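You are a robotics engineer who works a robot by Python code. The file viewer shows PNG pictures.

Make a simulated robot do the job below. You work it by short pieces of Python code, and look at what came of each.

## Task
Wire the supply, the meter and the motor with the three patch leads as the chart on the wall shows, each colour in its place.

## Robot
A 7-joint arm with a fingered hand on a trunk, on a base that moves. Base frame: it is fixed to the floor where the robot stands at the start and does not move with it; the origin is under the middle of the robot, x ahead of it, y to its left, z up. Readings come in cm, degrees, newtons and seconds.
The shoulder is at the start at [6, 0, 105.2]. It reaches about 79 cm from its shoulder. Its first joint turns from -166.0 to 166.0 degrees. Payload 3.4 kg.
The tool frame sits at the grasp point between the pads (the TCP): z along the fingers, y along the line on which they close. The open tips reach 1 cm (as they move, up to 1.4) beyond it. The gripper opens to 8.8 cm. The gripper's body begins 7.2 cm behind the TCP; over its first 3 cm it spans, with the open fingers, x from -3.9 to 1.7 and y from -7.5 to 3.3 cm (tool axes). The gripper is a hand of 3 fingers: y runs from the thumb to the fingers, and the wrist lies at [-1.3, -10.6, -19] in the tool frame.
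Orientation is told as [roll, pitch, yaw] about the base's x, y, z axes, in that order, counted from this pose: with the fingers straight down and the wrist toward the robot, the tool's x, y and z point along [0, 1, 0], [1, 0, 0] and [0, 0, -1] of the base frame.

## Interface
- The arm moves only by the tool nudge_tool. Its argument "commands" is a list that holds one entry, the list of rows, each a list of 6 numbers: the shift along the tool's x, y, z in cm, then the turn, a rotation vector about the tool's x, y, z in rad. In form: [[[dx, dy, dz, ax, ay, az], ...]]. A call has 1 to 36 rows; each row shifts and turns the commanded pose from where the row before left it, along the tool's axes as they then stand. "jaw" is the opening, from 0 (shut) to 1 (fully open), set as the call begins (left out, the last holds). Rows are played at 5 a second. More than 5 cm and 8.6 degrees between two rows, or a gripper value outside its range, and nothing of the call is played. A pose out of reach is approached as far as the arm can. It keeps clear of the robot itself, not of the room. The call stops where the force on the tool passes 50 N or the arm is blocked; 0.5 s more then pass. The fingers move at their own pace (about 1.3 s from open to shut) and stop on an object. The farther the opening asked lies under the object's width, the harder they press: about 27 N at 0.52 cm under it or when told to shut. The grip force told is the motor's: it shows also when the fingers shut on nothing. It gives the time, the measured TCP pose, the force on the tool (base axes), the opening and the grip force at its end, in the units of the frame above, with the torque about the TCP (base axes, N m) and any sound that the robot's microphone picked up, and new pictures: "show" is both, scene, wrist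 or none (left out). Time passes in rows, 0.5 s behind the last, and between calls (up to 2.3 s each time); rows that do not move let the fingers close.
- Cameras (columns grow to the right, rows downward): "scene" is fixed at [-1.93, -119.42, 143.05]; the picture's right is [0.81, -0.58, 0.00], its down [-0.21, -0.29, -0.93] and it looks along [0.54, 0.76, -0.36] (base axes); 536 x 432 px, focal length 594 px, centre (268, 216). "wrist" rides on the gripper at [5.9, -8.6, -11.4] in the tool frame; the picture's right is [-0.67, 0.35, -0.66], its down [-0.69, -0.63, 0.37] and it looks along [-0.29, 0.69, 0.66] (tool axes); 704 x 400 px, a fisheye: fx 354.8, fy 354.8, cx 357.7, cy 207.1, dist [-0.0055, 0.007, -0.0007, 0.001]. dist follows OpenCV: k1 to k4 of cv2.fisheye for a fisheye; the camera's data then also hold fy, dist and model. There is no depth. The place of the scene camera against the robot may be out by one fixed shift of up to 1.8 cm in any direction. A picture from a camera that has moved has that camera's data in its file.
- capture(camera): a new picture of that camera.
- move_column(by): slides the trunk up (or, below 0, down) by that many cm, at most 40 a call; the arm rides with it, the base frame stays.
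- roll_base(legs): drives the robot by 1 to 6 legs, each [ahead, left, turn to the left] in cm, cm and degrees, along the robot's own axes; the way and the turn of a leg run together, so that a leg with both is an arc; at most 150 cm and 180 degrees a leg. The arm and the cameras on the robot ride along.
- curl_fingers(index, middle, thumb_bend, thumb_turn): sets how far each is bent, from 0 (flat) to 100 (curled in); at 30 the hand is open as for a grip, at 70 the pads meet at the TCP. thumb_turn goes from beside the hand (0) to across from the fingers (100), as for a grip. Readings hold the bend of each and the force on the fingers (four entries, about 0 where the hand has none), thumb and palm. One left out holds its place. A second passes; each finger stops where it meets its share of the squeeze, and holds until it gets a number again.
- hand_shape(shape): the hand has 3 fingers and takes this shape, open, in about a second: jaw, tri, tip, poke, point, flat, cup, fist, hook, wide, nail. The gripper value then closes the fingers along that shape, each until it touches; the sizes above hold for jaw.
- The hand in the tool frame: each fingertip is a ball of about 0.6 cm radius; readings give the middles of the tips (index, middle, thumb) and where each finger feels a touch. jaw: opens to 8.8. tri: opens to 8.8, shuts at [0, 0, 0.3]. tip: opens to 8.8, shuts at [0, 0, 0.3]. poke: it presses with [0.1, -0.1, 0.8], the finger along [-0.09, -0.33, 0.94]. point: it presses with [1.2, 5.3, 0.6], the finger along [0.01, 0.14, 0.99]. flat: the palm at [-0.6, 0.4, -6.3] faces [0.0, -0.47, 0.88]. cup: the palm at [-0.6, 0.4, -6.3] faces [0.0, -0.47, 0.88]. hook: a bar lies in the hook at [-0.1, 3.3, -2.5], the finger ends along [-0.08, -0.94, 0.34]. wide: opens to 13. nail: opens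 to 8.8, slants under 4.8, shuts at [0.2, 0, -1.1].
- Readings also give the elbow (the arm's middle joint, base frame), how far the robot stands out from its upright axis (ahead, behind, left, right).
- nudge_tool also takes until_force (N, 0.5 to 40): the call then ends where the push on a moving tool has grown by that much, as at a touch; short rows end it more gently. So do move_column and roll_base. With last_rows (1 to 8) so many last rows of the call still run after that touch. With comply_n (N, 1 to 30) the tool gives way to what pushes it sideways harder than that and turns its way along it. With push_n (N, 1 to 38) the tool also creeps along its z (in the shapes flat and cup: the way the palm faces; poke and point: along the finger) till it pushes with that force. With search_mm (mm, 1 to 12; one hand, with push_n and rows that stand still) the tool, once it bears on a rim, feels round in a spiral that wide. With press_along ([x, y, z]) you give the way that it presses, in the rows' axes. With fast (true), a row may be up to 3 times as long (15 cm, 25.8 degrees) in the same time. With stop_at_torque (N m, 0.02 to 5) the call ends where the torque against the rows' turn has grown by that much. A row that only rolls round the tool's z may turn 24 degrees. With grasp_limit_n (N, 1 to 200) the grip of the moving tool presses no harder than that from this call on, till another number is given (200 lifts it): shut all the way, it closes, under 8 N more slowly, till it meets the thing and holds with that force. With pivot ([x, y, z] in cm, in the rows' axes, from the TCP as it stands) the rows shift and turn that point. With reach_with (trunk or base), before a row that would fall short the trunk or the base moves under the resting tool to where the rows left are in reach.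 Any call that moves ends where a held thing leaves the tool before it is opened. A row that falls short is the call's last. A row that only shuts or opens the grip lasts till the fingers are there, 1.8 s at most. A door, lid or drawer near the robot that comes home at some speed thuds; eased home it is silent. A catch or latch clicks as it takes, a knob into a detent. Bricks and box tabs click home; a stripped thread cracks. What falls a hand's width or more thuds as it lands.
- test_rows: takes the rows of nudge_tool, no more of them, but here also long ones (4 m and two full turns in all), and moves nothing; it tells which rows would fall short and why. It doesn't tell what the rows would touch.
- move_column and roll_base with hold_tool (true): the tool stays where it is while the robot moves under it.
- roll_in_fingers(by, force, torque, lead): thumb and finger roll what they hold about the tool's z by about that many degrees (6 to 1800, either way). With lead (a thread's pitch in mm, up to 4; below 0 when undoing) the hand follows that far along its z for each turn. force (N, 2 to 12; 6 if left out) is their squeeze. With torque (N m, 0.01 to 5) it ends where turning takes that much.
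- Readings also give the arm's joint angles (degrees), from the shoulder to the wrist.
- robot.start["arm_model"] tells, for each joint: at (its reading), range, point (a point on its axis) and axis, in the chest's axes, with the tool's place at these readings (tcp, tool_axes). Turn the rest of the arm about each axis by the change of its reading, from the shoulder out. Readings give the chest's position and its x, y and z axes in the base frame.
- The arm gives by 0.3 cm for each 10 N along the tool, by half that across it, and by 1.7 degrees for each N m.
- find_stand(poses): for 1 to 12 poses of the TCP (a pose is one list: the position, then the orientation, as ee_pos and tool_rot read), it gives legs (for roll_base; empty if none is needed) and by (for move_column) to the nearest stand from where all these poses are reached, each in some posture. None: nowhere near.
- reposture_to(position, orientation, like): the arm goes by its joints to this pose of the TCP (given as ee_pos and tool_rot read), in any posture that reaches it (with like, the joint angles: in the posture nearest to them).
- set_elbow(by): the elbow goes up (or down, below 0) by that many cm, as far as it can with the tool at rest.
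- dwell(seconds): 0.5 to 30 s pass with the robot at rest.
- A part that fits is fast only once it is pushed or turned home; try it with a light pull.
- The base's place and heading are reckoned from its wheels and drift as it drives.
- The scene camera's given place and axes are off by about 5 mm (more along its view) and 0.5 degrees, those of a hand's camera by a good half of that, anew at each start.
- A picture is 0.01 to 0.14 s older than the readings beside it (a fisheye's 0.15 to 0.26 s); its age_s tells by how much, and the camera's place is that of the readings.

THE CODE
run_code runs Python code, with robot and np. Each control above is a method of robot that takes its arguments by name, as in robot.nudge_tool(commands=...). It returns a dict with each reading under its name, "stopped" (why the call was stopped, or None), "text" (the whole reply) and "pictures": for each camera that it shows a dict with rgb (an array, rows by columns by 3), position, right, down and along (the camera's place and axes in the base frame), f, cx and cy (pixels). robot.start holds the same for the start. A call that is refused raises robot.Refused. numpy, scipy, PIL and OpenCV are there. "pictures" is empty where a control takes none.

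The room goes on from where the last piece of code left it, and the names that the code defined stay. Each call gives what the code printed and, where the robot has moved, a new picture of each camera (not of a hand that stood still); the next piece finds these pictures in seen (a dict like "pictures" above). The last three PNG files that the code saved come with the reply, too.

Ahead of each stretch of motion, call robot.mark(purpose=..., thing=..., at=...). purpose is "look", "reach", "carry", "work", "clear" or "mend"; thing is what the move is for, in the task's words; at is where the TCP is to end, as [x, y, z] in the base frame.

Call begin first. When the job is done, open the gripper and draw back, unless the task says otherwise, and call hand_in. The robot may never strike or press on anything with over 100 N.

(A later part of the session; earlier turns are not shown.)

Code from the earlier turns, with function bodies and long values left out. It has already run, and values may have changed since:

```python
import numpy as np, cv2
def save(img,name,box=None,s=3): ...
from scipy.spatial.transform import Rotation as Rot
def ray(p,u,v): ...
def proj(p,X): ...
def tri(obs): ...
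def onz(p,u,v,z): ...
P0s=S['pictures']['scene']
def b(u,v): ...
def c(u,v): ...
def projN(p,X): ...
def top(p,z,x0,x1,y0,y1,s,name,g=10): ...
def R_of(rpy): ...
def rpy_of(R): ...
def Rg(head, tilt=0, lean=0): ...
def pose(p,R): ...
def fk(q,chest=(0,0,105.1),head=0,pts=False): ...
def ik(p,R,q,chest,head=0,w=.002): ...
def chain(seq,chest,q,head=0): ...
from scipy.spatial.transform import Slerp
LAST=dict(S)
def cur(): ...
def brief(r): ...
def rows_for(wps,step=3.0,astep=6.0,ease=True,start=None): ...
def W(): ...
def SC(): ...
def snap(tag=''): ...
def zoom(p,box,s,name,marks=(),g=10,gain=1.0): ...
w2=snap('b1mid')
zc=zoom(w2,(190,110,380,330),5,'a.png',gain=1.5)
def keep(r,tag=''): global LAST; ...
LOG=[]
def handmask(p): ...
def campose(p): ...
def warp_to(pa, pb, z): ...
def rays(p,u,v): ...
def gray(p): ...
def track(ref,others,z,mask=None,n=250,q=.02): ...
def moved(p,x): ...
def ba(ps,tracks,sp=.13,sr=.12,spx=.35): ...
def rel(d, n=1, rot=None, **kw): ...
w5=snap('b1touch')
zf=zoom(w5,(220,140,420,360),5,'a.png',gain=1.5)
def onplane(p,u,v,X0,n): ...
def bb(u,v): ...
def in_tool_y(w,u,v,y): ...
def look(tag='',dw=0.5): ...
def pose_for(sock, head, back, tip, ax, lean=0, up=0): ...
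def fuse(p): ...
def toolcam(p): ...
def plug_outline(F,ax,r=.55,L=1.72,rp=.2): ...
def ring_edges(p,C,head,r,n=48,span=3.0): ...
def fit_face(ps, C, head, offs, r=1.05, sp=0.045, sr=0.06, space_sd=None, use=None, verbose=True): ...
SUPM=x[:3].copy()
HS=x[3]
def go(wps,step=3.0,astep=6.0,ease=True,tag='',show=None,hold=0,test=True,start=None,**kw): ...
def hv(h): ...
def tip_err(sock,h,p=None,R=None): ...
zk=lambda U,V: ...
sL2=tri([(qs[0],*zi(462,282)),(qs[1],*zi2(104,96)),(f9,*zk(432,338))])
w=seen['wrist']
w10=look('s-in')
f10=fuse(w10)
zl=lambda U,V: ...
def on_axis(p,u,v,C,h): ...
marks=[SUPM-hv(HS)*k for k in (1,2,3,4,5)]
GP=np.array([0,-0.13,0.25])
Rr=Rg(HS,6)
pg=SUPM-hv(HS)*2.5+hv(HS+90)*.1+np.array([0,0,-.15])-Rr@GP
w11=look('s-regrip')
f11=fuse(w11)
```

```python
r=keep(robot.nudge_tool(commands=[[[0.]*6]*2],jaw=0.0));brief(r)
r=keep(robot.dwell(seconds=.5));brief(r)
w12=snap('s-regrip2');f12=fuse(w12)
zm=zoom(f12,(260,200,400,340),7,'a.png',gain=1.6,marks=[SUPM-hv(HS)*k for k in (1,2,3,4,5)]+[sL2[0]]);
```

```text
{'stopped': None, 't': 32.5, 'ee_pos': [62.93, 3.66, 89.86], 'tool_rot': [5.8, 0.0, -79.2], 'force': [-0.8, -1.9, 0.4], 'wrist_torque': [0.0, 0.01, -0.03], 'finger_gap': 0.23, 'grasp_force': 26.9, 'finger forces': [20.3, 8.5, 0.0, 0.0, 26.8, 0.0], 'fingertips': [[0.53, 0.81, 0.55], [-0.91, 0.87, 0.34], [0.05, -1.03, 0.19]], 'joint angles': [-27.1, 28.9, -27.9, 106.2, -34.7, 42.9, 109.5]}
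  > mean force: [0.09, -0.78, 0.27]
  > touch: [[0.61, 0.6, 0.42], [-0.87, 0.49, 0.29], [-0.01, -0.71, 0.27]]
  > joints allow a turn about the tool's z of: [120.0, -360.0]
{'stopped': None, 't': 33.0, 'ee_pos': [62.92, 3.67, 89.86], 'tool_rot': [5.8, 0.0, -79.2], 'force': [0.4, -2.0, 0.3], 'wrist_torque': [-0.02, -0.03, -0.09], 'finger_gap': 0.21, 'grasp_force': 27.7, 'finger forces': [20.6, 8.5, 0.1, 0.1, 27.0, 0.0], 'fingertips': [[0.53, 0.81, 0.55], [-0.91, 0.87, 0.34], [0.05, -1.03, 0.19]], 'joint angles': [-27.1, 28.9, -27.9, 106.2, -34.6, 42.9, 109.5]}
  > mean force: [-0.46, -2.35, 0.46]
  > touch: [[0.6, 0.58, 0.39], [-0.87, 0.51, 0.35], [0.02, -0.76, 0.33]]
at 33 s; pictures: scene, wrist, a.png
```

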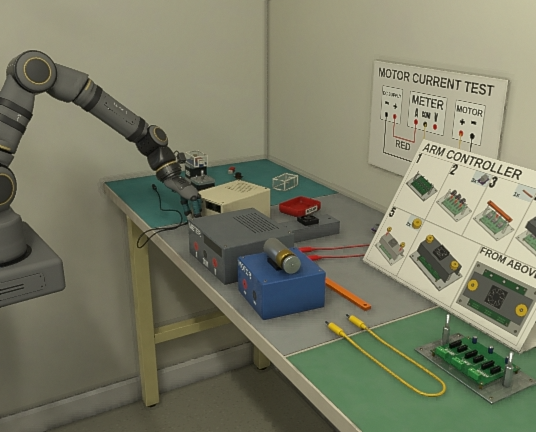

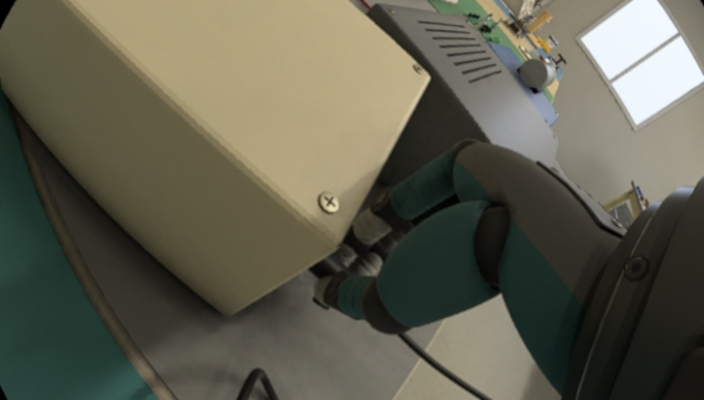

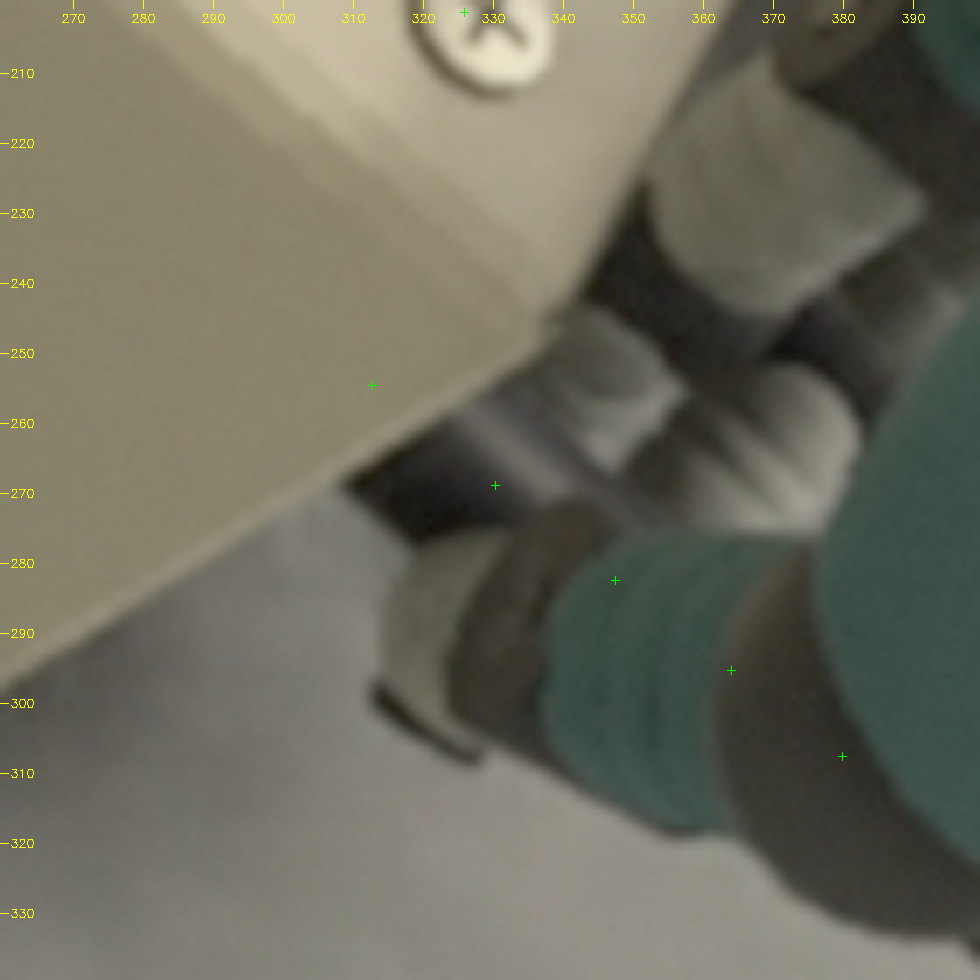

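```python
robot.mark(purpose='work',thing='black lead, first plug home in supply −',at=[63.6,3.8,89.85])
p0=cur()[0]
rel(hv(HS)*0.75-hv(HS+90)*.08,5,until_force=20,hold=2);print((cur()[0]-p0)@hv(HS))
```

```text
{'stopped': None, 't': 34.7, 'ee_pos': [63.33, 3.6, 89.84], 'tool_rot': [5.5, 0.1, -79.5], 'force': [-9.5, -4.5, 2.8], 'wrist_torque': [0.0, 0.04, -0.1], 'finger_gap': 0.21, 'grasp_force': 26.7, 'finger forces': [20.2, 9.2, 0.1, 0.1, 27.7, 0.0], 'fingertips': [[0.53, 0.81, 0.55], [-0.91, 0.87, 0.34], [-0.05, -0.96, 0.27]], 'joint angles': [-26.4, 30.1, -27.5, 104.4, -33.8, 43.6, 108.7]}
  > mean force: [-8.95, -3.64, 2.15]
  > touch: [[0.53, 0.57, 0.44], [-0.85, 0.58, 0.34], [-0.15, -0.59, 0.25]]
  > joints allow a turn about the tool's z of: [110.0, -360.0]
0.38974435439468147
at 35 s; pictures: scene, wrist
```

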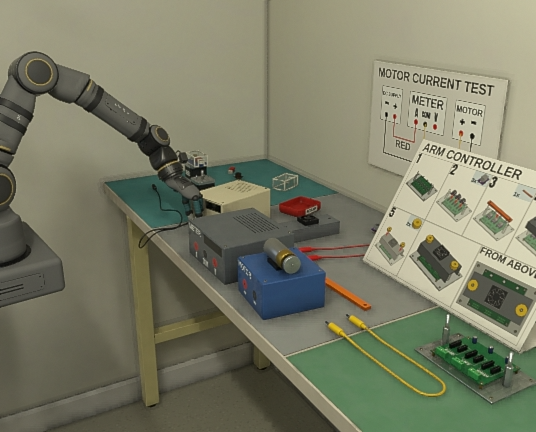

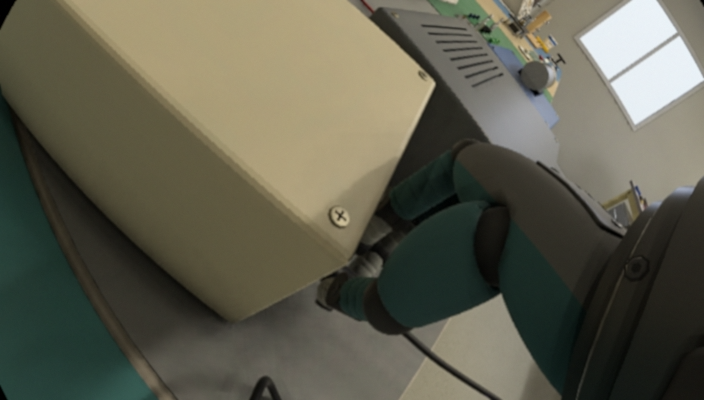

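```python
rel(hv(HS)*0.7-hv(HS+90)*.04+[0,0,.06],5,until_force=12,hold=2);print((cur()[0]-p0)@hv(HS))
```

```text
{'stopped': None, 't': 36.3, 'ee_pos': [63.72, 3.63, 89.92], 'tool_rot': [5.3, 0.0, -79.6], 'force': [-12.9, -3.5, 1.1], 'wrist_torque': [0.0, 0.05, -0.08], 'finger_gap': 0.25, 'grasp_force': 27.3, 'finger forces': [19.5, 8.5, 0.1, 0.0, 28.0, 0.0], 'fingertips': [[0.53, 0.81, 0.55], [-0.85, 0.98, 0.34], [-0.05, -0.96, 0.27]], 'joint angles': [-25.8, 31.1, -27.0, 102.7, -33.0, 44.2, 107.8]}
  > mean force: [-13.09, -3.0, 1.31]
  > touch: [[0.47, 0.44, 0.39], [-0.75, 0.58, 0.31], [-0.05, -0.66, 0.35]]
  > joints allow a turn about the tool's z of: [110.0, -360.0]
  > heard: snap
0.7784946502231535
at 36 s; pictures: scene, wrist
```

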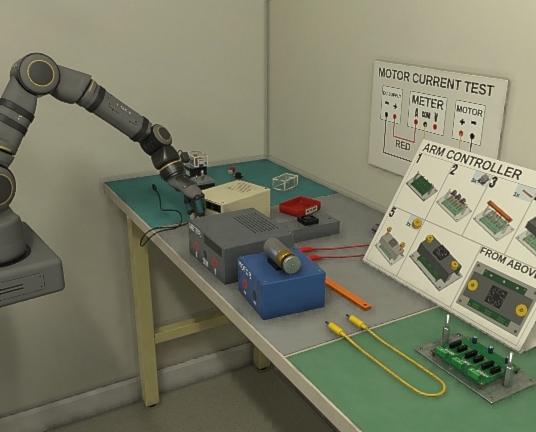

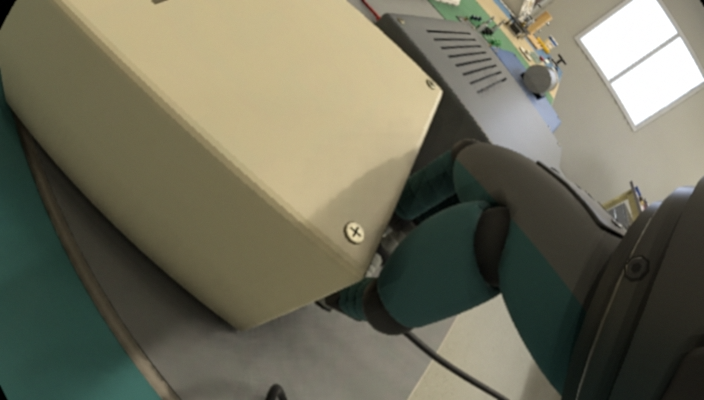

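```python
rel(-hv(HS)*0.8,3,hold=2);print((cur()[0]-p0)@hv(HS))
```

```text
{'stopped': None, 't': 37.4, 'ee_pos': [63.76, 3.68, 89.97], 'tool_rot': [5.9, 0.1, -79.3], 'force': [0.5, 0.4, 0.2], 'wrist_torque': [-0.03, 0.03, 0.01], 'finger_gap': 0.25, 'grasp_force': 26.5, 'finger forces': [19.7, 8.0, 0.0, 0.0, 26.8, 0.0], 'fingertips': [[0.62, 0.86, 0.49], [-0.85, 0.98, 0.34], [0.07, -0.97, 0.36]], 'joint angles': [-26.4, 30.0, -27.5, 104.3, -33.8, 43.2, 108.6]}
  > mean force: [-0.92, -1.21, 0.27]
  > touch: [[0.59, 0.43, 0.39], [-0.82, 0.56, 0.35], [0.07, -0.68, 0.36]]
  > joints allow a turn about the tool's z of: [120.0, -360.0]
0.8271199079852903
at 37 s; pictures: scene, wrist
```

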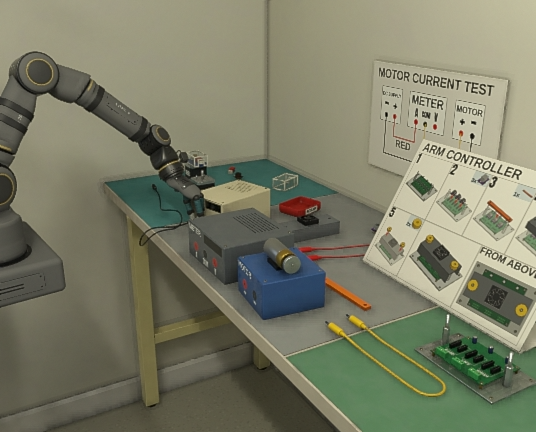

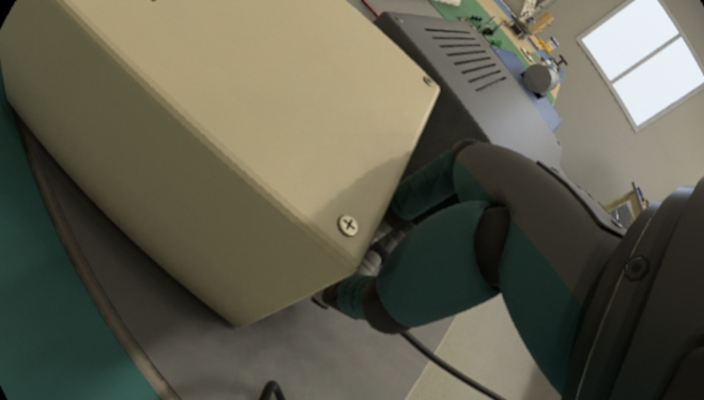

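```python
rel(-hv(HS)*0.2,1,hold=2);print((cur()[0]-p0)@hv(HS))
robot.mark(purpose='clear',thing='black lead, first plug',at=[59,6,97])
r=keep(robot.nudge_tool(commands=[[[0.]*6]],jaw=0.33));brief(r)
p,R=cur()
go([(p+[0,0,2]-hv(HS)*.8,None),(p+[0,0,6]-hv(HS)*4.5+hv(HS+90)*1.5,Rg(18,4))],step=2)
w13=look('s-done');f13=fuse(w13)
zm=zoom(f13,(200,170,380,330),6,'a.png',gain=1.6,marks=[SUPM-hv(HS)*k for k in (0,1,2,3,4,5)]+[sL2[0]]);
```

```text
{'stopped': None, 't': 38.1, 'ee_pos': [63.68, 3.68, 89.9], 'tool_rot': [5.9, 0.1, -79.1], 'force': [3.4, 0.3, -0.8], 'wrist_torque': [-0.03, -0.03, 0.03], 'finger_gap': 0.25, 'grasp_force': 27.4, 'finger forces': [19.5, 7.8, 0.0, 0.0, 26.7, 0.0], 'fingertips': [[0.62, 0.86, 0.49], [-0.85, 0.98, 0.34], [0.23, -0.97, 0.29]], 'joint angles': [-26.5, 29.7, -27.7, 104.7, -34.0, 43.0, 108.7]}
  > mean force: [2.89, 0.43, 0.31]
  > touch: [[0.69, 0.52, 0.4], [-0.79, 0.48, 0.23], [0.2, -0.76, 0.23]]
  > joints allow a turn about the tool's z of: [120.0, -360.0]
0.748524248712901
{'stopped': None, 't': 39.6, 'ee_pos': [63.51, 3.65, 89.88], 'tool_rot': [5.8, 0.1, -79.2], 'force': [-0.2, 0.5, -0.1], 'wrist_torque': [0.0, 0.01, 0.0], 'finger_gap': 3.08, 'grasp_force': 0.1, 'finger forces': [0.1, 0.0, 0.0, 0.0, 0.0, 0.1], 'fingertips': [[0.48, 2.12, 0.24], [-0.94, 2.11, 0.22], [0.05, -2.07, 0.21]], 'joint angles': [-26.5, 29.7, -27.7, 104.8, -34.0, 43.1, 108.6]}
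  > mean force: [1.37, 0.1, 0.5]
  > joints allow a turn about the tool's z of: [120.0, -360.0]
{'stopped': None, 't': 41.2, 'ee_pos': [58.7, 4.32, 95.82], 'tool_rot': [4.3, -0.1, -72.1], 'force': [0.3, -0.3, 0.4], 'wrist_torque': [-0.01, 0.01, -0.03], 'finger_gap': 3.06, 'grasp_force': 0.1, 'finger forces': [0.1, 0.1, 0.0, 0.0, 0.0, 0.0], 'fingertips': [[0.48, 2.12, 0.24], [-0.94, 2.11, 0.22], [0.05, -2.07, 0.21]], 'joint angles': [-31.3, 11.2, -29.3, 116.3, -41.3, 47.6, 103.7]}
  > joints allow a turn about the tool's z of: [130.0, -40.0]
at 42 s; pictures: scene, wrist, a.png
```

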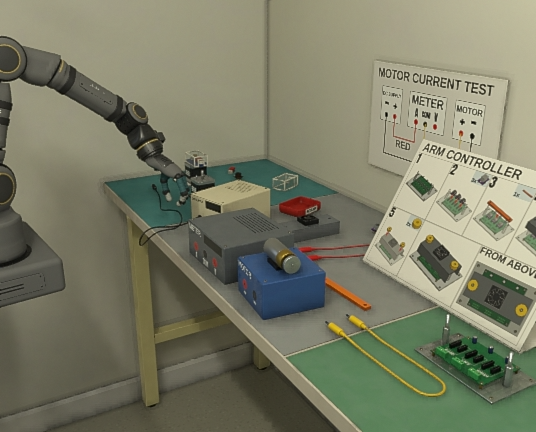

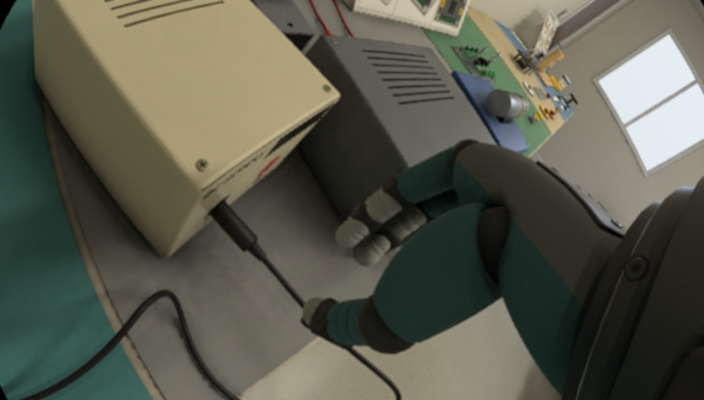

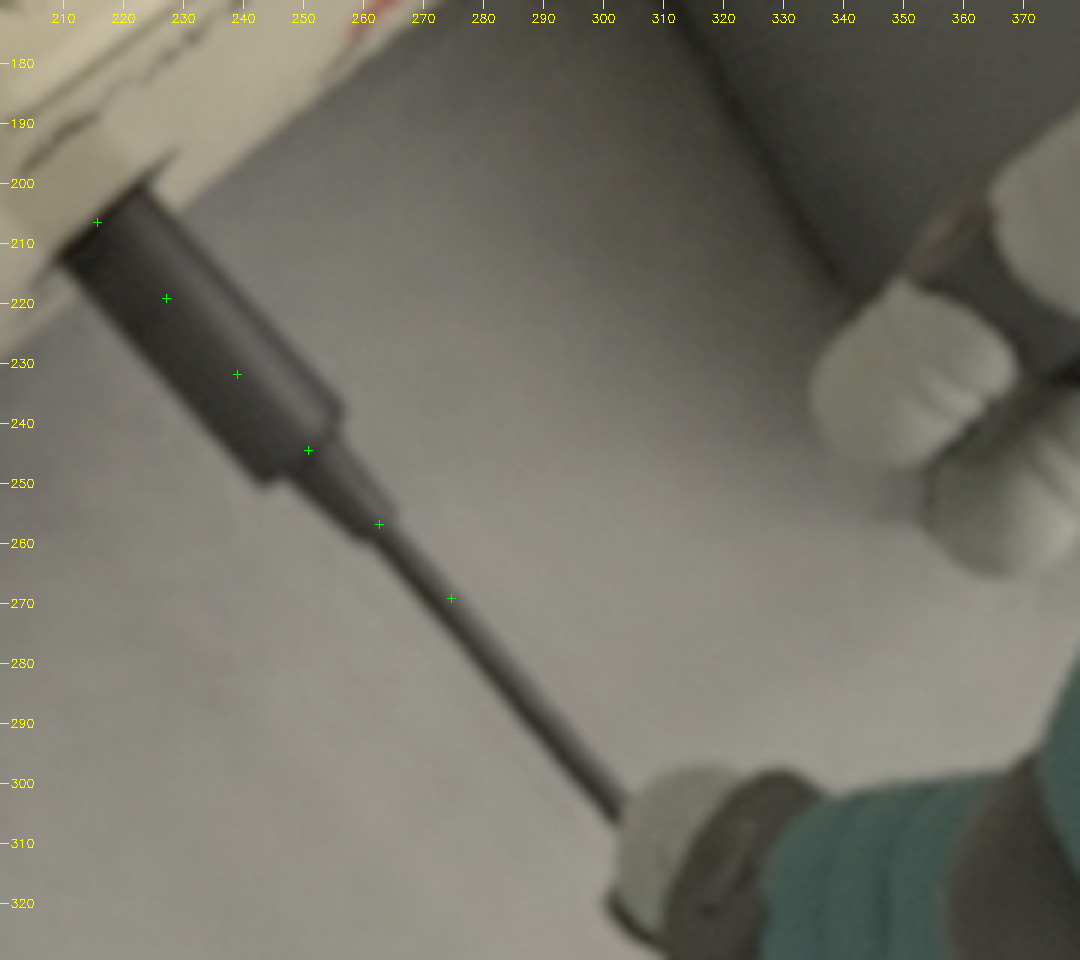

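```python
sc2=seen['scene']
# fit the scene camera's small pose error to points known from the wrist camera
pts=[((67.05,43.75,86.88),b(103,243)),((71.85,42.3,86.88),b(182,235)),(sL2[0],b(376,268)),((67.62,-2.88,95.65),b(515,312)),(SUPM+[0,0,.0],b(398,392))]
for X_,uv in pts: print(proj(P0s,X_),uv)
za=zoom(sc2,(125,170,205,250),12,'a.png',gain=1.4)
```

```text
[140.799 182.657] (140.2, 188.2)
[157.247 181.035] (156.0, 186.6)
[194.536 187.333] (194.8, 193.2)
[221.259 196.253] (222.6, 202.0)
[199.302 212.482] (199.2, 218.0)
at 42 s; pictures: a.png
```

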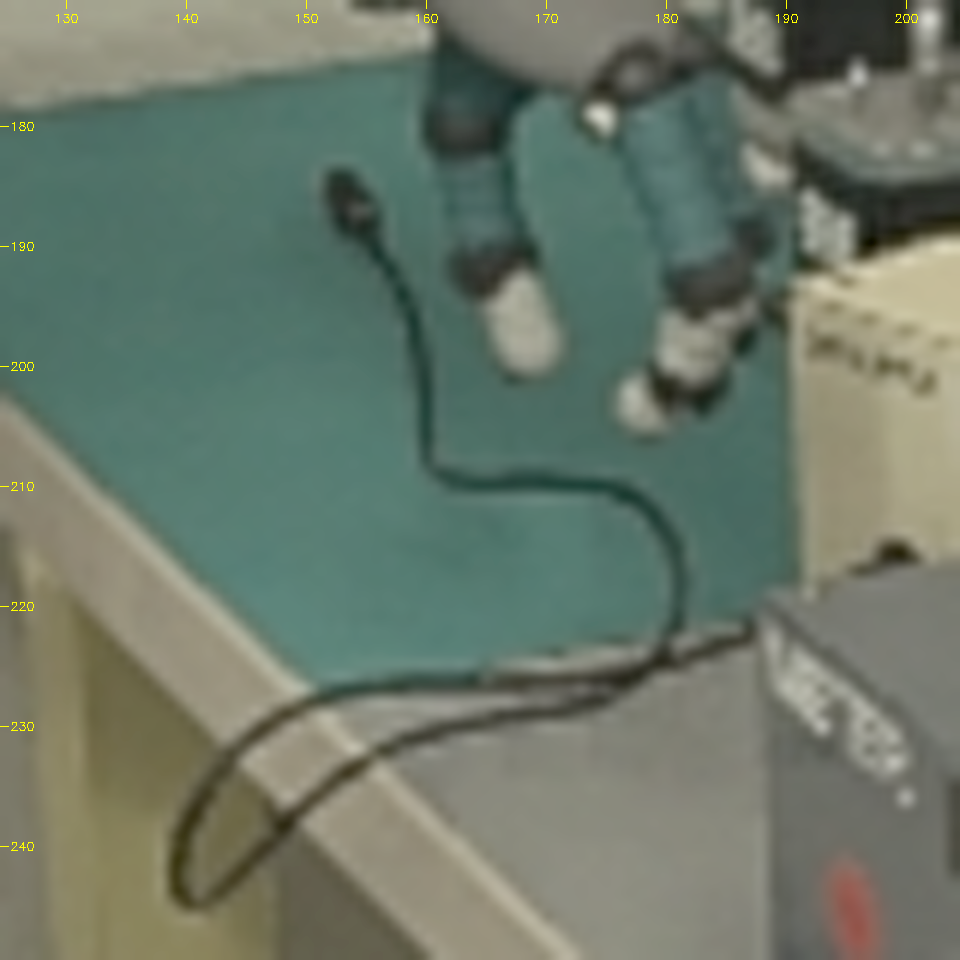

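```python
def scn(p): q=dict(p);q['cy']=p['cy']+5.65;return q
g2=onz(scn(sc2),*za(352,208),86.88);print(g2,onz(scn(sc2),*za(372,243),86.8),onz(scn(sc2),*za(335,175),86.88))
robot.mark(purpose='reach',thing='black lead, second plug',at=[float(g2[0]),float(g2[1]),87.3])
go([([61.5,18,99],Rg(42,2)),([g2[0]-.5,g2[1]-1,92.5],Rg(76,1))],step=3,jaw=0.36)
w14=look('b2hi');f14=fuse(w14)
top(f14,86.88,64,80,34,52,50,'a.png',1);
```

```text
[70.93 42.75 86.88] [70.19 40.04 86.8 ] [71.79 45.58 86.88]
{'stopped': None, 't': 46.0, 'ee_pos': [70.34, 41.67, 92.32], 'tool_rot': [0.9, 0.0, -14.0], 'force': [-0.7, 0.2, -0.3], 'wrist_torque': [0.03, 0.02, -0.01], 'finger_gap': 3.19, 'grasp_force': 0.1, 'finger forces': [0.0, 0.1, 0.0, 0.0, 0.1, 0.0], 'fingertips': [[0.44, 2.21, 0.31], [-0.94, 2.14, 0.28], [0.06, -2.24, 0.2]], 'joint angles': [-39.9, 49.7, -4.8, 61.6, -32.8, 48.5, 69.6]}
  > joints allow a turn about the tool's z of: [30.0, -100.0]
at 46 s; pictures: scene, wrist, a.png
```

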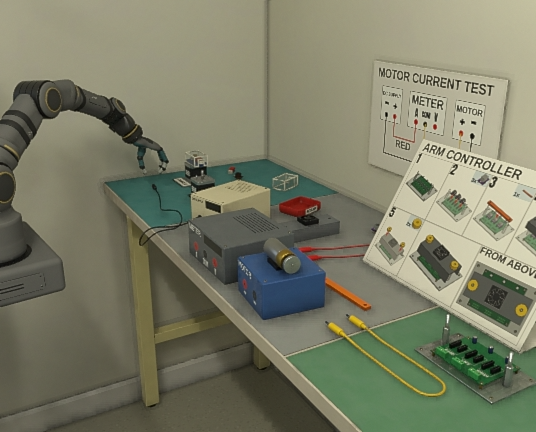

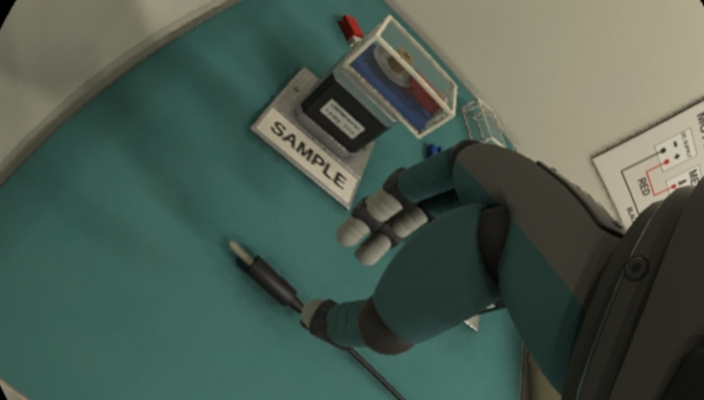

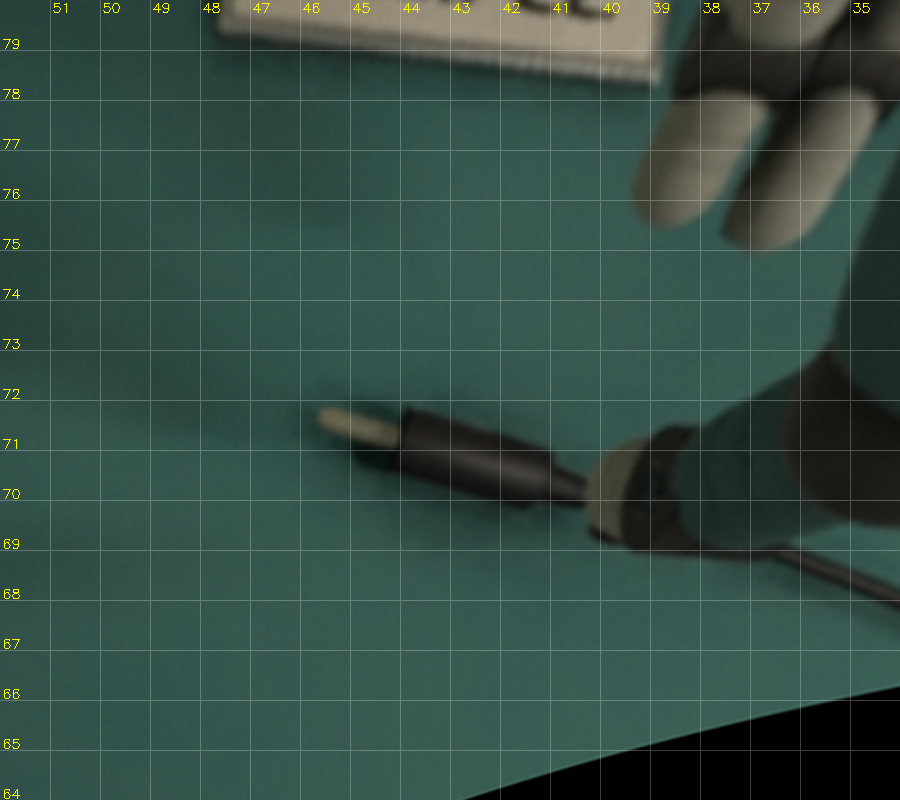

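```python
def rows_through(pts,R,start):
    p,R0_=start;rows=[];sl=Slerp([0,1],Rot.from_matrix(np.array([R0_,R])));RR=R0_
    for q,t in pts:
        Rn=sl(t).as_matrix();rows.append([float(v) for v in np.r_[RR.T@(q-p),Rot.from_matrix(RR.T@Rn).as_rotvec()]]);p,RR=q,Rn
    return rows
def descend(front,head,start,tilt=0.5,back=1.8,zt=87.3,lean=0):
    R=Rg(head,tilt,lean);g=np.array(front,float)-hv(head)*back+R[:,1]*.1;p=start[0];pts=[]
    n=max(2,int(np.ceil((p[2]-zt-1.3)/.9)))
    for i in range(1,n+1):
        t=min(1,1.25*i/n);pts.append((np.r_[p[:2]+(g[:2]-p[:2])*t,p[2]+(zt+1.3-p[2])*i/n],t))
    for dz in (.9,.6,.4,.25,.1,-.05,-.2,-.35,-.5,-.65,-.8): pts.append((np.r_[g[:2],zt+dz],1))
    rows=rows_through(pts,R,start);t=robot.test_rows(commands=[rows]);assert 'every row is in reach' in t['text'],t['text']
    r=keep(robot.nudge_tool(commands=[rows],until_force=4.5));brief(r);return r
descend([71.24,44.0,0],74.3,(f14['tp'],f14['tR']))
w15=look('b2touch');f15=fuse(w15)
top(f15,86.88,67,76,38,48,80,'a.png',1);print(LAST['text'])
```

```text
{'stopped': "stopped in row 16: the force on the tool changed by as much as was asked; the commanded pose now lies on the row's line, as far along as the tool got", 't': 50.7, 'ee_pos': [70.97, 42.21, 87.21], 'tool_rot': [0.6, -0.1, -15.5], 'force': [0.1, 0.3, 2.6], 'wrist_torque': [0.03, -0.01, -0.01], 'finger_gap': 3.11, 'grasp_force': 0.1, 'finger forces': [0.1, 1.4, 0.0, 0.0, 1.7, 0.0], 'fingertips': [[0.44, 2.21, 0.31], [-0.99, 2.07, 0.3], [0.09, -2.32, 0.3]], 'joint angles': [-41.0, 57.2, -6.6, 58.4, -33.4, 46.0, 74.1]}
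  > touch: [-, [-0.79, 2.02, 0.98], [0.32, -2.55, 1.05]]
  > joints allow a turn about the tool's z of: [20.0, -100.0]
  > stopped in row 16: the force on the tool changed by as much as was asked; the commanded pose now lies on the row's line, as far along as the tool got
t: 51.2
ee_pos: [70.83, 42.18, 87.19]
tool_rot: [0.6, 0.2, -15.6]
force: [0.8, 0.4, 1.5]
mean force: [0.68, 0.77, 2.61]
wrist_torque: [0.0, -0.05, 0.01]
finger_gap: 3.2
grasp_force: 0.1
shape: jaw
bend: [56.0, 55.0, 55.0, 100.0]
finger forces: [0.0, 1.7, 0.0, 0.0, 0.0, 0.0]
fingertips: [[0.49, 2.06, 0.33], [-1.0, 2.16, 0.29], [0.0, -2.18, 0.21]]
touch: [-, [-0.8, 2.18, 1.05], -]
joint angles: [-41.0, 57.2, -6.5, 58.5, -33.4, 46.1, 74.1]
elbow: [36.46, 26.16, 116.64]
trunk travel left (down, up): [-52.5, 6.5]
robot x, y, heading: [12.11, 11.13, 0.1]
stands out: [63.8, 25.5, 41.4, 26.1]
chest position: [12.21, 11.15, 105.1]
chest axes: [[1.0, 0.0023, 0.0001], [-0.0023, 1.0, -0.0011], [-0.0001, 0.0011, 1.0]]
at 51 s; pictures: scene, wrist, a.png
```

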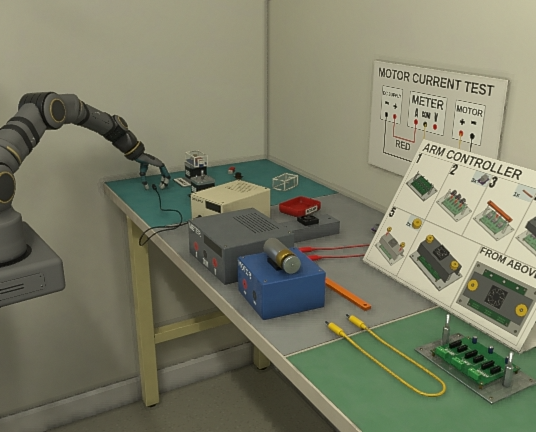

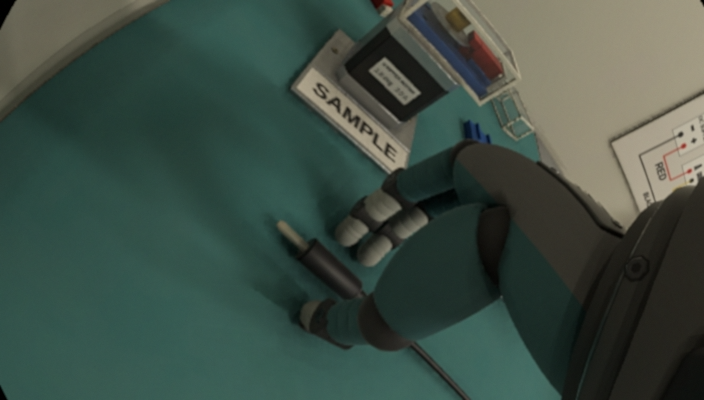

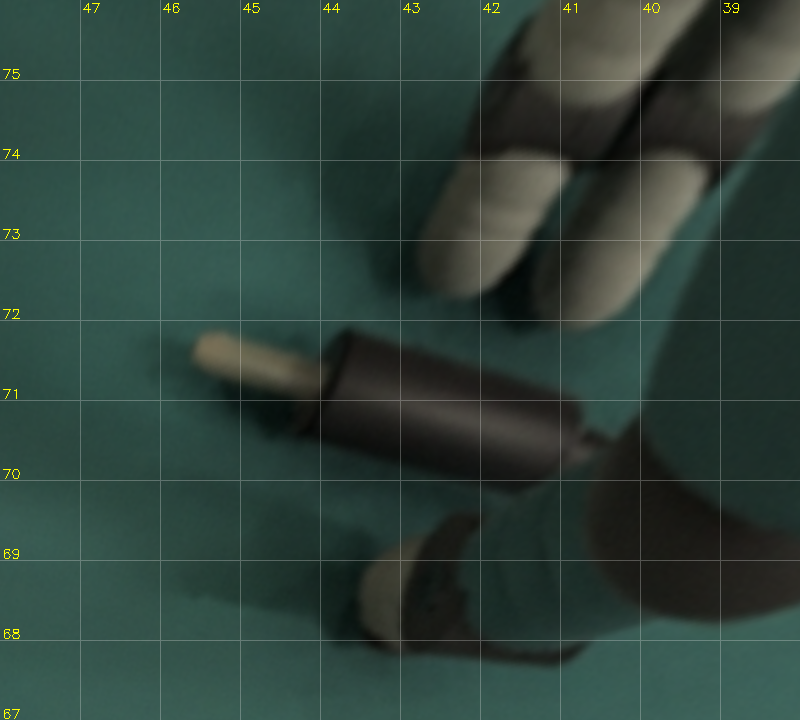

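```python
r=keep(robot.nudge_tool(commands=[[[0.]*6]*3],jaw=0.0,push_n=4));brief(r)
w16=look('b2grip');brief(LAST)
zoom(toolcam(w16),(262,205,352,295),10,'a.png',gain=1.5,marks=plug_outline(np.array([1.8,-.12,.43]),np.array([1,0,.01]),r=.6));
```

```text
{'stopped': None, 't': 53.1, 'ee_pos': [70.88, 42.37, 87.25], 'tool_rot': [0.7, 0.1, -15.5], 'force': [0.6, -1.0, 3.1], 'wrist_torque': [0.03, 0.0, 0.04], 'finger_gap': 0.42, 'grasp_force': 27.2, 'finger forces': [17.7, 7.9, 0.1, 0.1, 26.1, 0.0], 'fingertips': [[0.48, 0.54, 0.35], [-1.21, 0.74, 0.35], [-0.02, -1.18, 0.25]], 'joint angles': [-41.0, 57.3, -6.5, 58.2, -33.4, 46.1, 74.0]}
  > mean force: [0.18, -0.24, 3.9]
  > touch: [[0.42, 0.37, 0.41], [-1.11, 0.39, 0.31], [-0.1, -0.92, 0.33]]
  > joints allow a turn about the tool's z of: [20.0, -100.0]
{'stopped': None, 't': 53.6, 'ee_pos': [70.87, 42.35, 87.25], 'tool_rot': [0.7, 0.1, -15.5], 'force': [0.7, -0.7, 4.3], 'wrist_torque': [0.04, 0.01, 0.01], 'finger_gap': 0.34, 'grasp_force': 27.5, 'finger forces': [18.0, 7.3, 0.1, 0.0, 26.1, 0.0], 'fingertips': [[0.48, 0.54, 0.35], [-1.21, 0.74, 0.35], [-0.02, -1.18, 0.25]], 'joint angles': [-41.0, 57.3, -6.5, 58.2, -33.4, 46.1, 74.0]}
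  > mean force: [0.24, -0.11, 4.22]
  > touch: [[0.48, 0.38, 0.33], [-1.08, 0.4, 0.29], [0.0, -0.77, 0.32]]
at 54 s; pictures: scene, wrist, a.png
```

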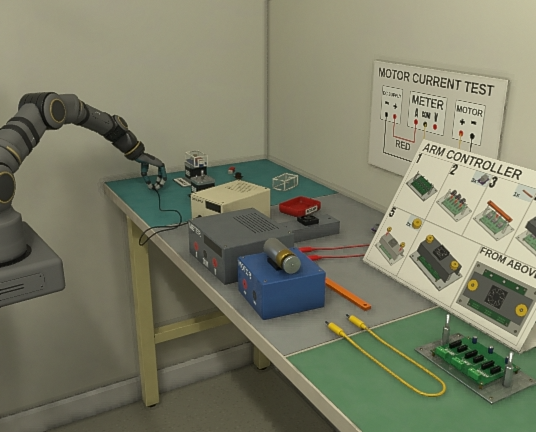

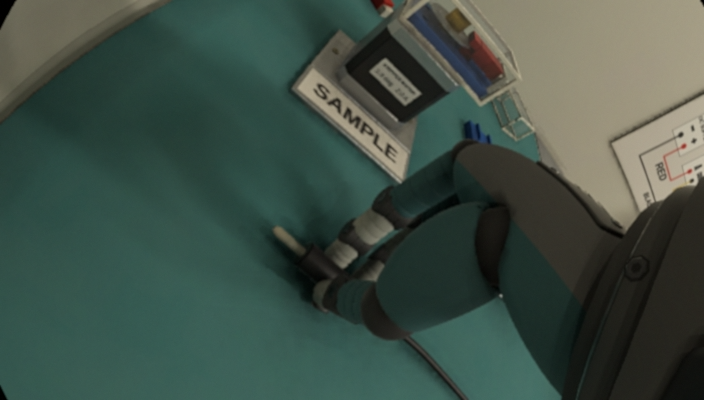

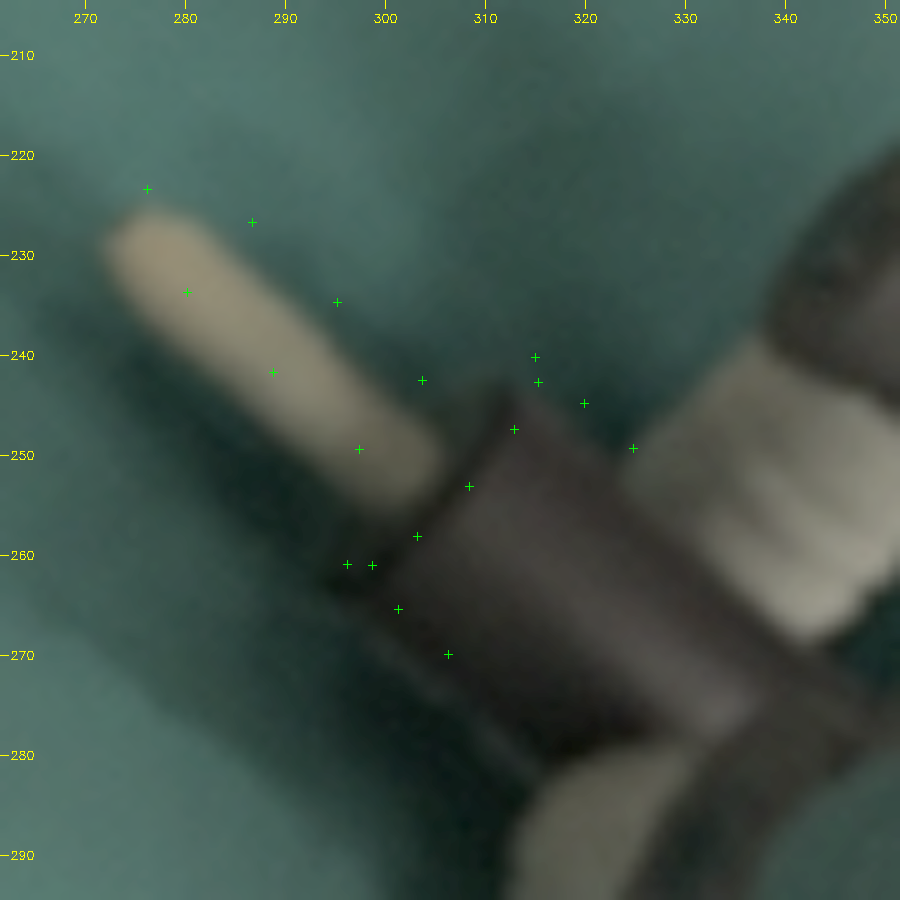

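```python
ZT=86.22
def in_tool(u,v,k,val):
    o,d=ray(toolcam(W()),u,v);return o+d*(val-o[k])/d[k]
print(in_tool(273.8,226.8,2,.46),in_tool(303.8,253.3,2,.44))
s0=scn(P0s)
za=zoom(P0s,(180,225,330,325),8,'a.png',gain=1.2)
```

```text
[ 3.516 -0.317  0.46 ] [ 1.803 -0.281  0.44 ]
at 54 s; pictures: a.png
```

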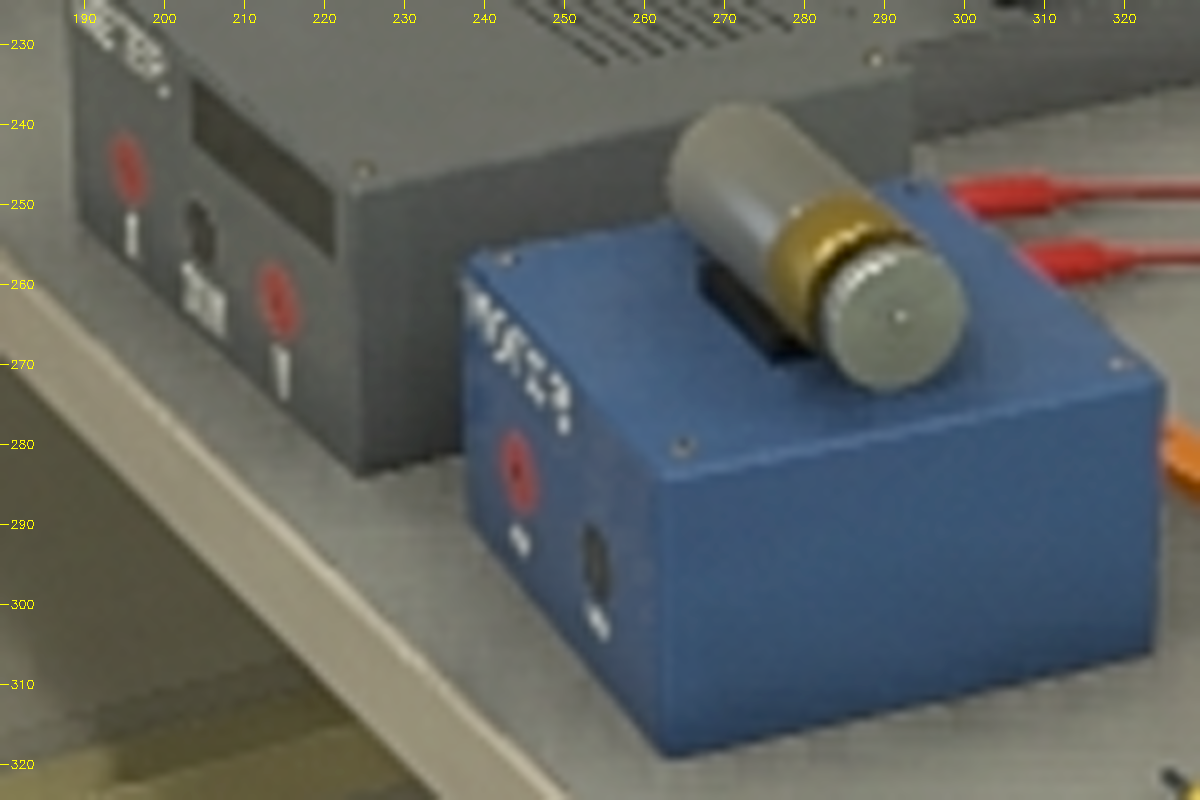

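```python
def face(p,a,b_):
    A_=onz(p,*a,ZT);B_=onz(p,*b_,ZT);e=(B_-A_)/np.linalg.norm(B_-A_);n=np.array([-e[1],e[0],0]);print(A_,B_,'head',np.degrees(np.arctan2(n[1],n[0])));return A_,n
A_,n=face(s0,za(467,520),za(667,760))
for k,uv in (('m+',(517,473)),('m-',(596,563)),('top',(662,478))): print(k,onplane(s0,*za(*uv),A_,n))
A_,n=face(s0,za(76,218),za(360,478))
for k,uv in (('A',(128,168)),('COM',(200,233)),('V',(277,301)),('top',(355,192))): print(k,onplane(s0,*za(*uv),A_,n))
print('meter back',onz(s0,*za(912,68),93.7),'motor back',onz(s0,*za(1152,655),ZT))
TIP=np.array([3.52,-.31,.46]);PAX=np.array([1,-.02,.012])
wps=[([70.5,41.5,91],Rg(73,1)),([62,26,100],Rg(50,0)),([50,4,101],Rg(20,0)),([44.5,-15,95],Rg(0,0))]
print(robot.test_rows(commands=[rows_for(wps,2.8)])['text'],len(rows_for(wps,2.8)))
```

```text
[ 55.96 -27.99  86.22] [ 53.27 -40.69  86.22] head -11.959124129819967
m+ [ 55.212 -31.52   89.258]
m- [ 54.152 -36.526  89.276]
top [ 53.318 -40.465  93.433]
[56.91 -5.49 86.22] [ 54.96 -24.42  86.22] head -5.881356523767516
A [56.481 -9.654 89.394]
COM [ 55.972 -14.6    89.33 ]
V [ 55.459 -19.577  89.311]
top [ 54.938 -24.629  94.423]
meter back [ 72.59 -24.93  93.7 ] motor back [ 65.64 -43.49  86.22]
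every row is in reach
fingertips at the last pose, as now bent (base frame): [[44.9, -15.6, 94.7], [43.2, -15.7, 94.7], [44.4, -13.8, 94.8]] 27
at 54 s; pictures: scene, wrist
```

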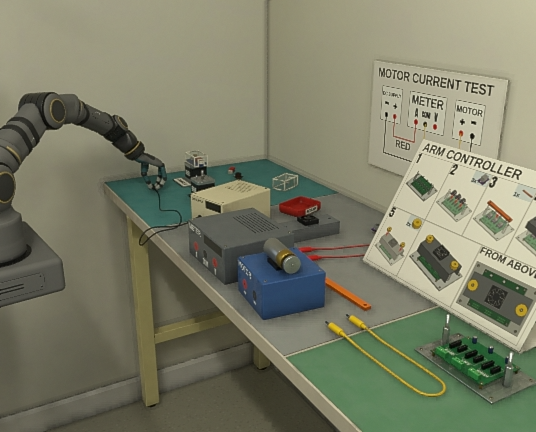

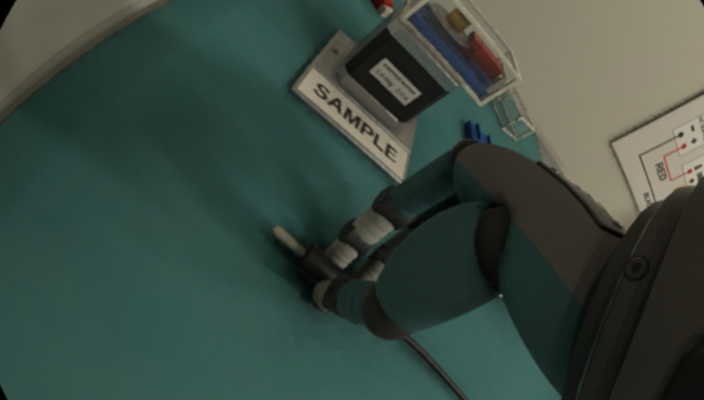

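```python
robot.mark(purpose='carry',thing='black lead, second plug to motor −',at=[52.3,-36.2,89.8])
go(wps,step=2.8)
w17=look('c2');f17=fuse(w17);brief(LAST)
zoom(toolcam(w17),(262,205,352,295),10,'a.png',gain=1.5,marks=plug_outline(np.array([1.8,-.28,.44]),PAX,r=.6));
```

```text
{'stopped': 'stopped in row 5: the held thing left the tool; the commanded pose is now the measured one', 't': 54.9, 'ee_pos': [70.5, 41.27, 90.97], 'tool_rot': [0.5, -0.1, -18.0], 'force': [0.3, -0.1, 1.3], 'wrist_torque': [0.0, -0.03, 0.02], 'finger_gap': 0.0, 'grasp_force': 18.0, 'finger forces': [0.0, 0.1, 0.0, 0.1, 0.0, 0.1], 'fingertips': [[0.67, 0.38, 0.37], [-0.94, 0.25, 0.38], [0.06, -0.43, 0.19]], 'joint angles': [-41.1, 52.1, -7.0, 60.2, -32.3, 50.0, 73.3]}
  > joints allow a turn about the tool's z of: [20.0, -100.0]
  > stopped in row 5: the held thing left the tool; the commanded pose is now the measured one
{'stopped': None, 't': 55.4, 'ee_pos': [70.49, 41.25, 90.92], 'tool_rot': [0.5, 0.0, -17.9], 'force': [0.0, -0.2, -0.3], 'wrist_torque': [0.02, 0.06, 0.01], 'finger_gap': 0.0, 'grasp_force': 27.5, 'finger forces': [0.0, 0.0, 0.1, 0.1, 0.0, 0.0], 'fingertips': [[0.54, -0.13, 0.14], [-0.92, 0.09, 0.17], [-0.12, 0.11, 0.06]], 'joint angles': [-41.1, 52.0, -7.0, 60.5, -32.4, 49.8, 73.5]}
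  > mean force: [0.22, 0.17, 0.11]
at 55 s; pictures: scene, wrist, a.png
```

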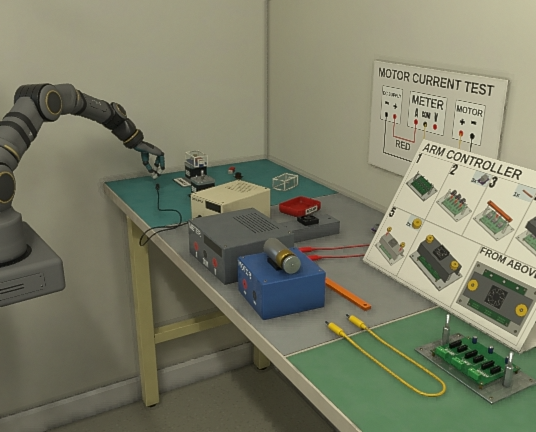

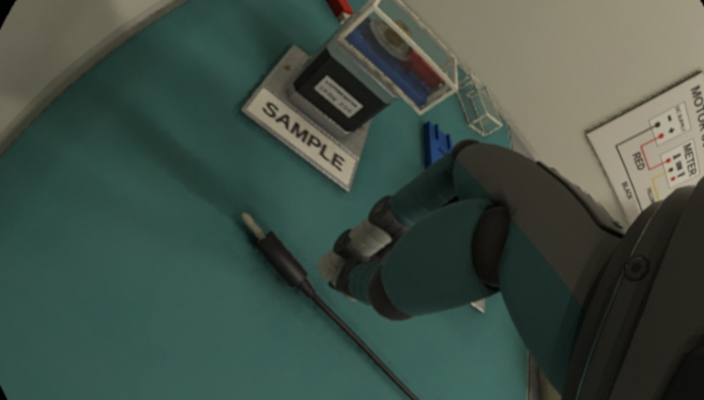

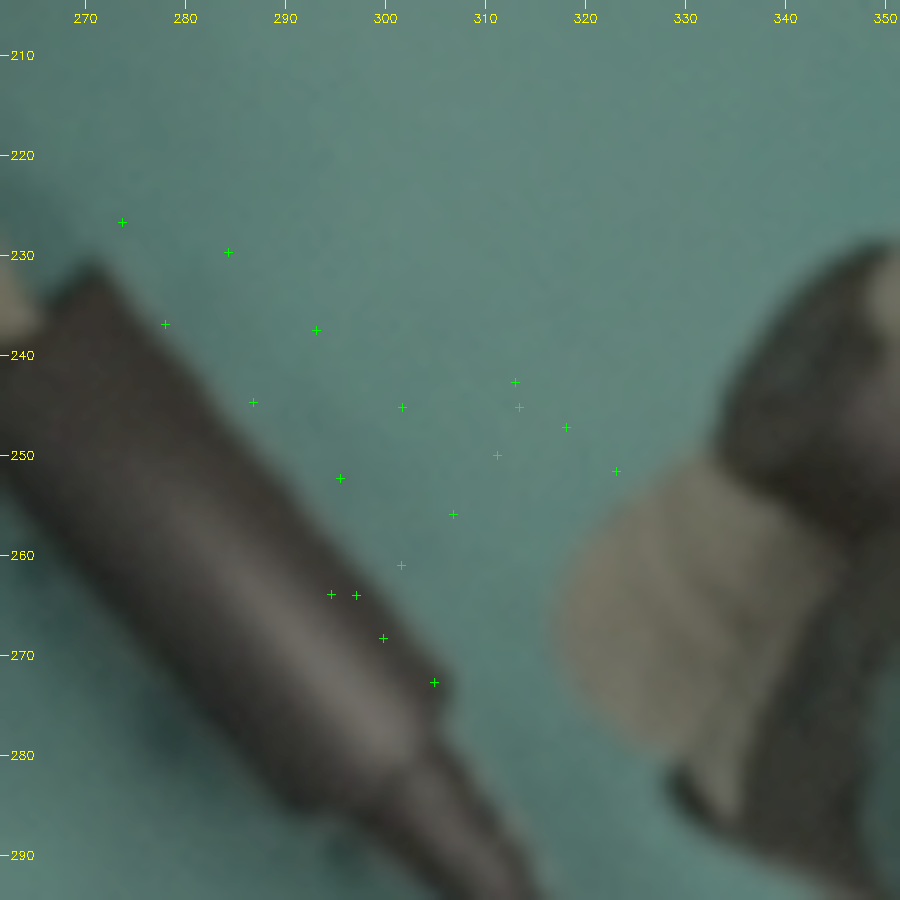

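```python
top(f17,86.82,67,77,38,49,80,'a.png',1);top(fuse(w16),86.82,67,77,38,49,80,'b.png',1);
for l in LOG[-8:]: print(l['t'],l['ee_pos'],l['bend'],l['fingertips'],l['finger forces'])
```

```text
46.0 [70.34, 41.67, 92.32] [56.0, 56.0, 55.0, 100.0] [[0.44, 2.21, 0.31], [-0.94, 2.14, 0.28], [0.06, -2.24, 0.2]] [0.0, 0.1, 0.0, 0.0, 0.1, 0.0]
46.5 [70.33, 41.68, 92.33] [56.0, 56.0, 55.0, 100.0] [[0.44, 2.21, 0.31], [-0.94, 2.14, 0.28], [0.06, -2.24, 0.2]] [0.0, 0.1, 0.1, 0.1, 0.1, 0.0]
50.7 [70.97, 42.21, 87.21] [56.0, 56.0, 56.0, 100.0] [[0.44, 2.21, 0.31], [-0.99, 2.07, 0.3], [0.09, -2.32, 0.3]] [0.1, 1.4, 0.0, 0.0, 1.7, 0.0]
51.2 [70.83, 42.18, 87.19] [56.0, 55.0, 55.0, 100.0] [[0.49, 2.06, 0.33], [-1.0, 2.16, 0.29], [0.0, -2.18, 0.21]] [0.0, 1.7, 0.0, 0.0, 0.0, 0.0]
53.1 [70.88, 42.37, 87.25] [69.0, 69.0, 64.0, 100.0] [[0.48, 0.54, 0.35], [-1.21, 0.74, 0.35], [-0.02, -1.18, 0.25]] [17.7, 7.9, 0.1, 0.1, 26.1, 0.0]
53.6 [70.87, 42.35, 87.25] [69.0, 69.0, 64.0, 100.0] [[0.48, 0.54, 0.35], [-1.21, 0.74, 0.35], [-0.02, -1.18, 0.25]] [18.0, 7.3, 0.1, 0.0, 26.1, 0.0]
54.9 [70.5, 41.27, 90.97] [70.0, 71.0, 70.0, 100.0] [[0.67, 0.38, 0.37], [-0.94, 0.25, 0.38], [0.06, -0.43, 0.19]] [0.0, 0.1, 0.0, 0.1, 0.0, 0.1]
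55.4 [70.49, 41.25, 90.92] [72.0, 72.0, 75.0, 100.0] [[0.54, -0.13, 0.14], [-0.92, 0.09, 0.17], [-0.12, 0.11, 0.06]] [0.0, 0.0, 0.1, 0.1, 0.0, 0.0]
at 55 s; pictures: a.png, b.png
```

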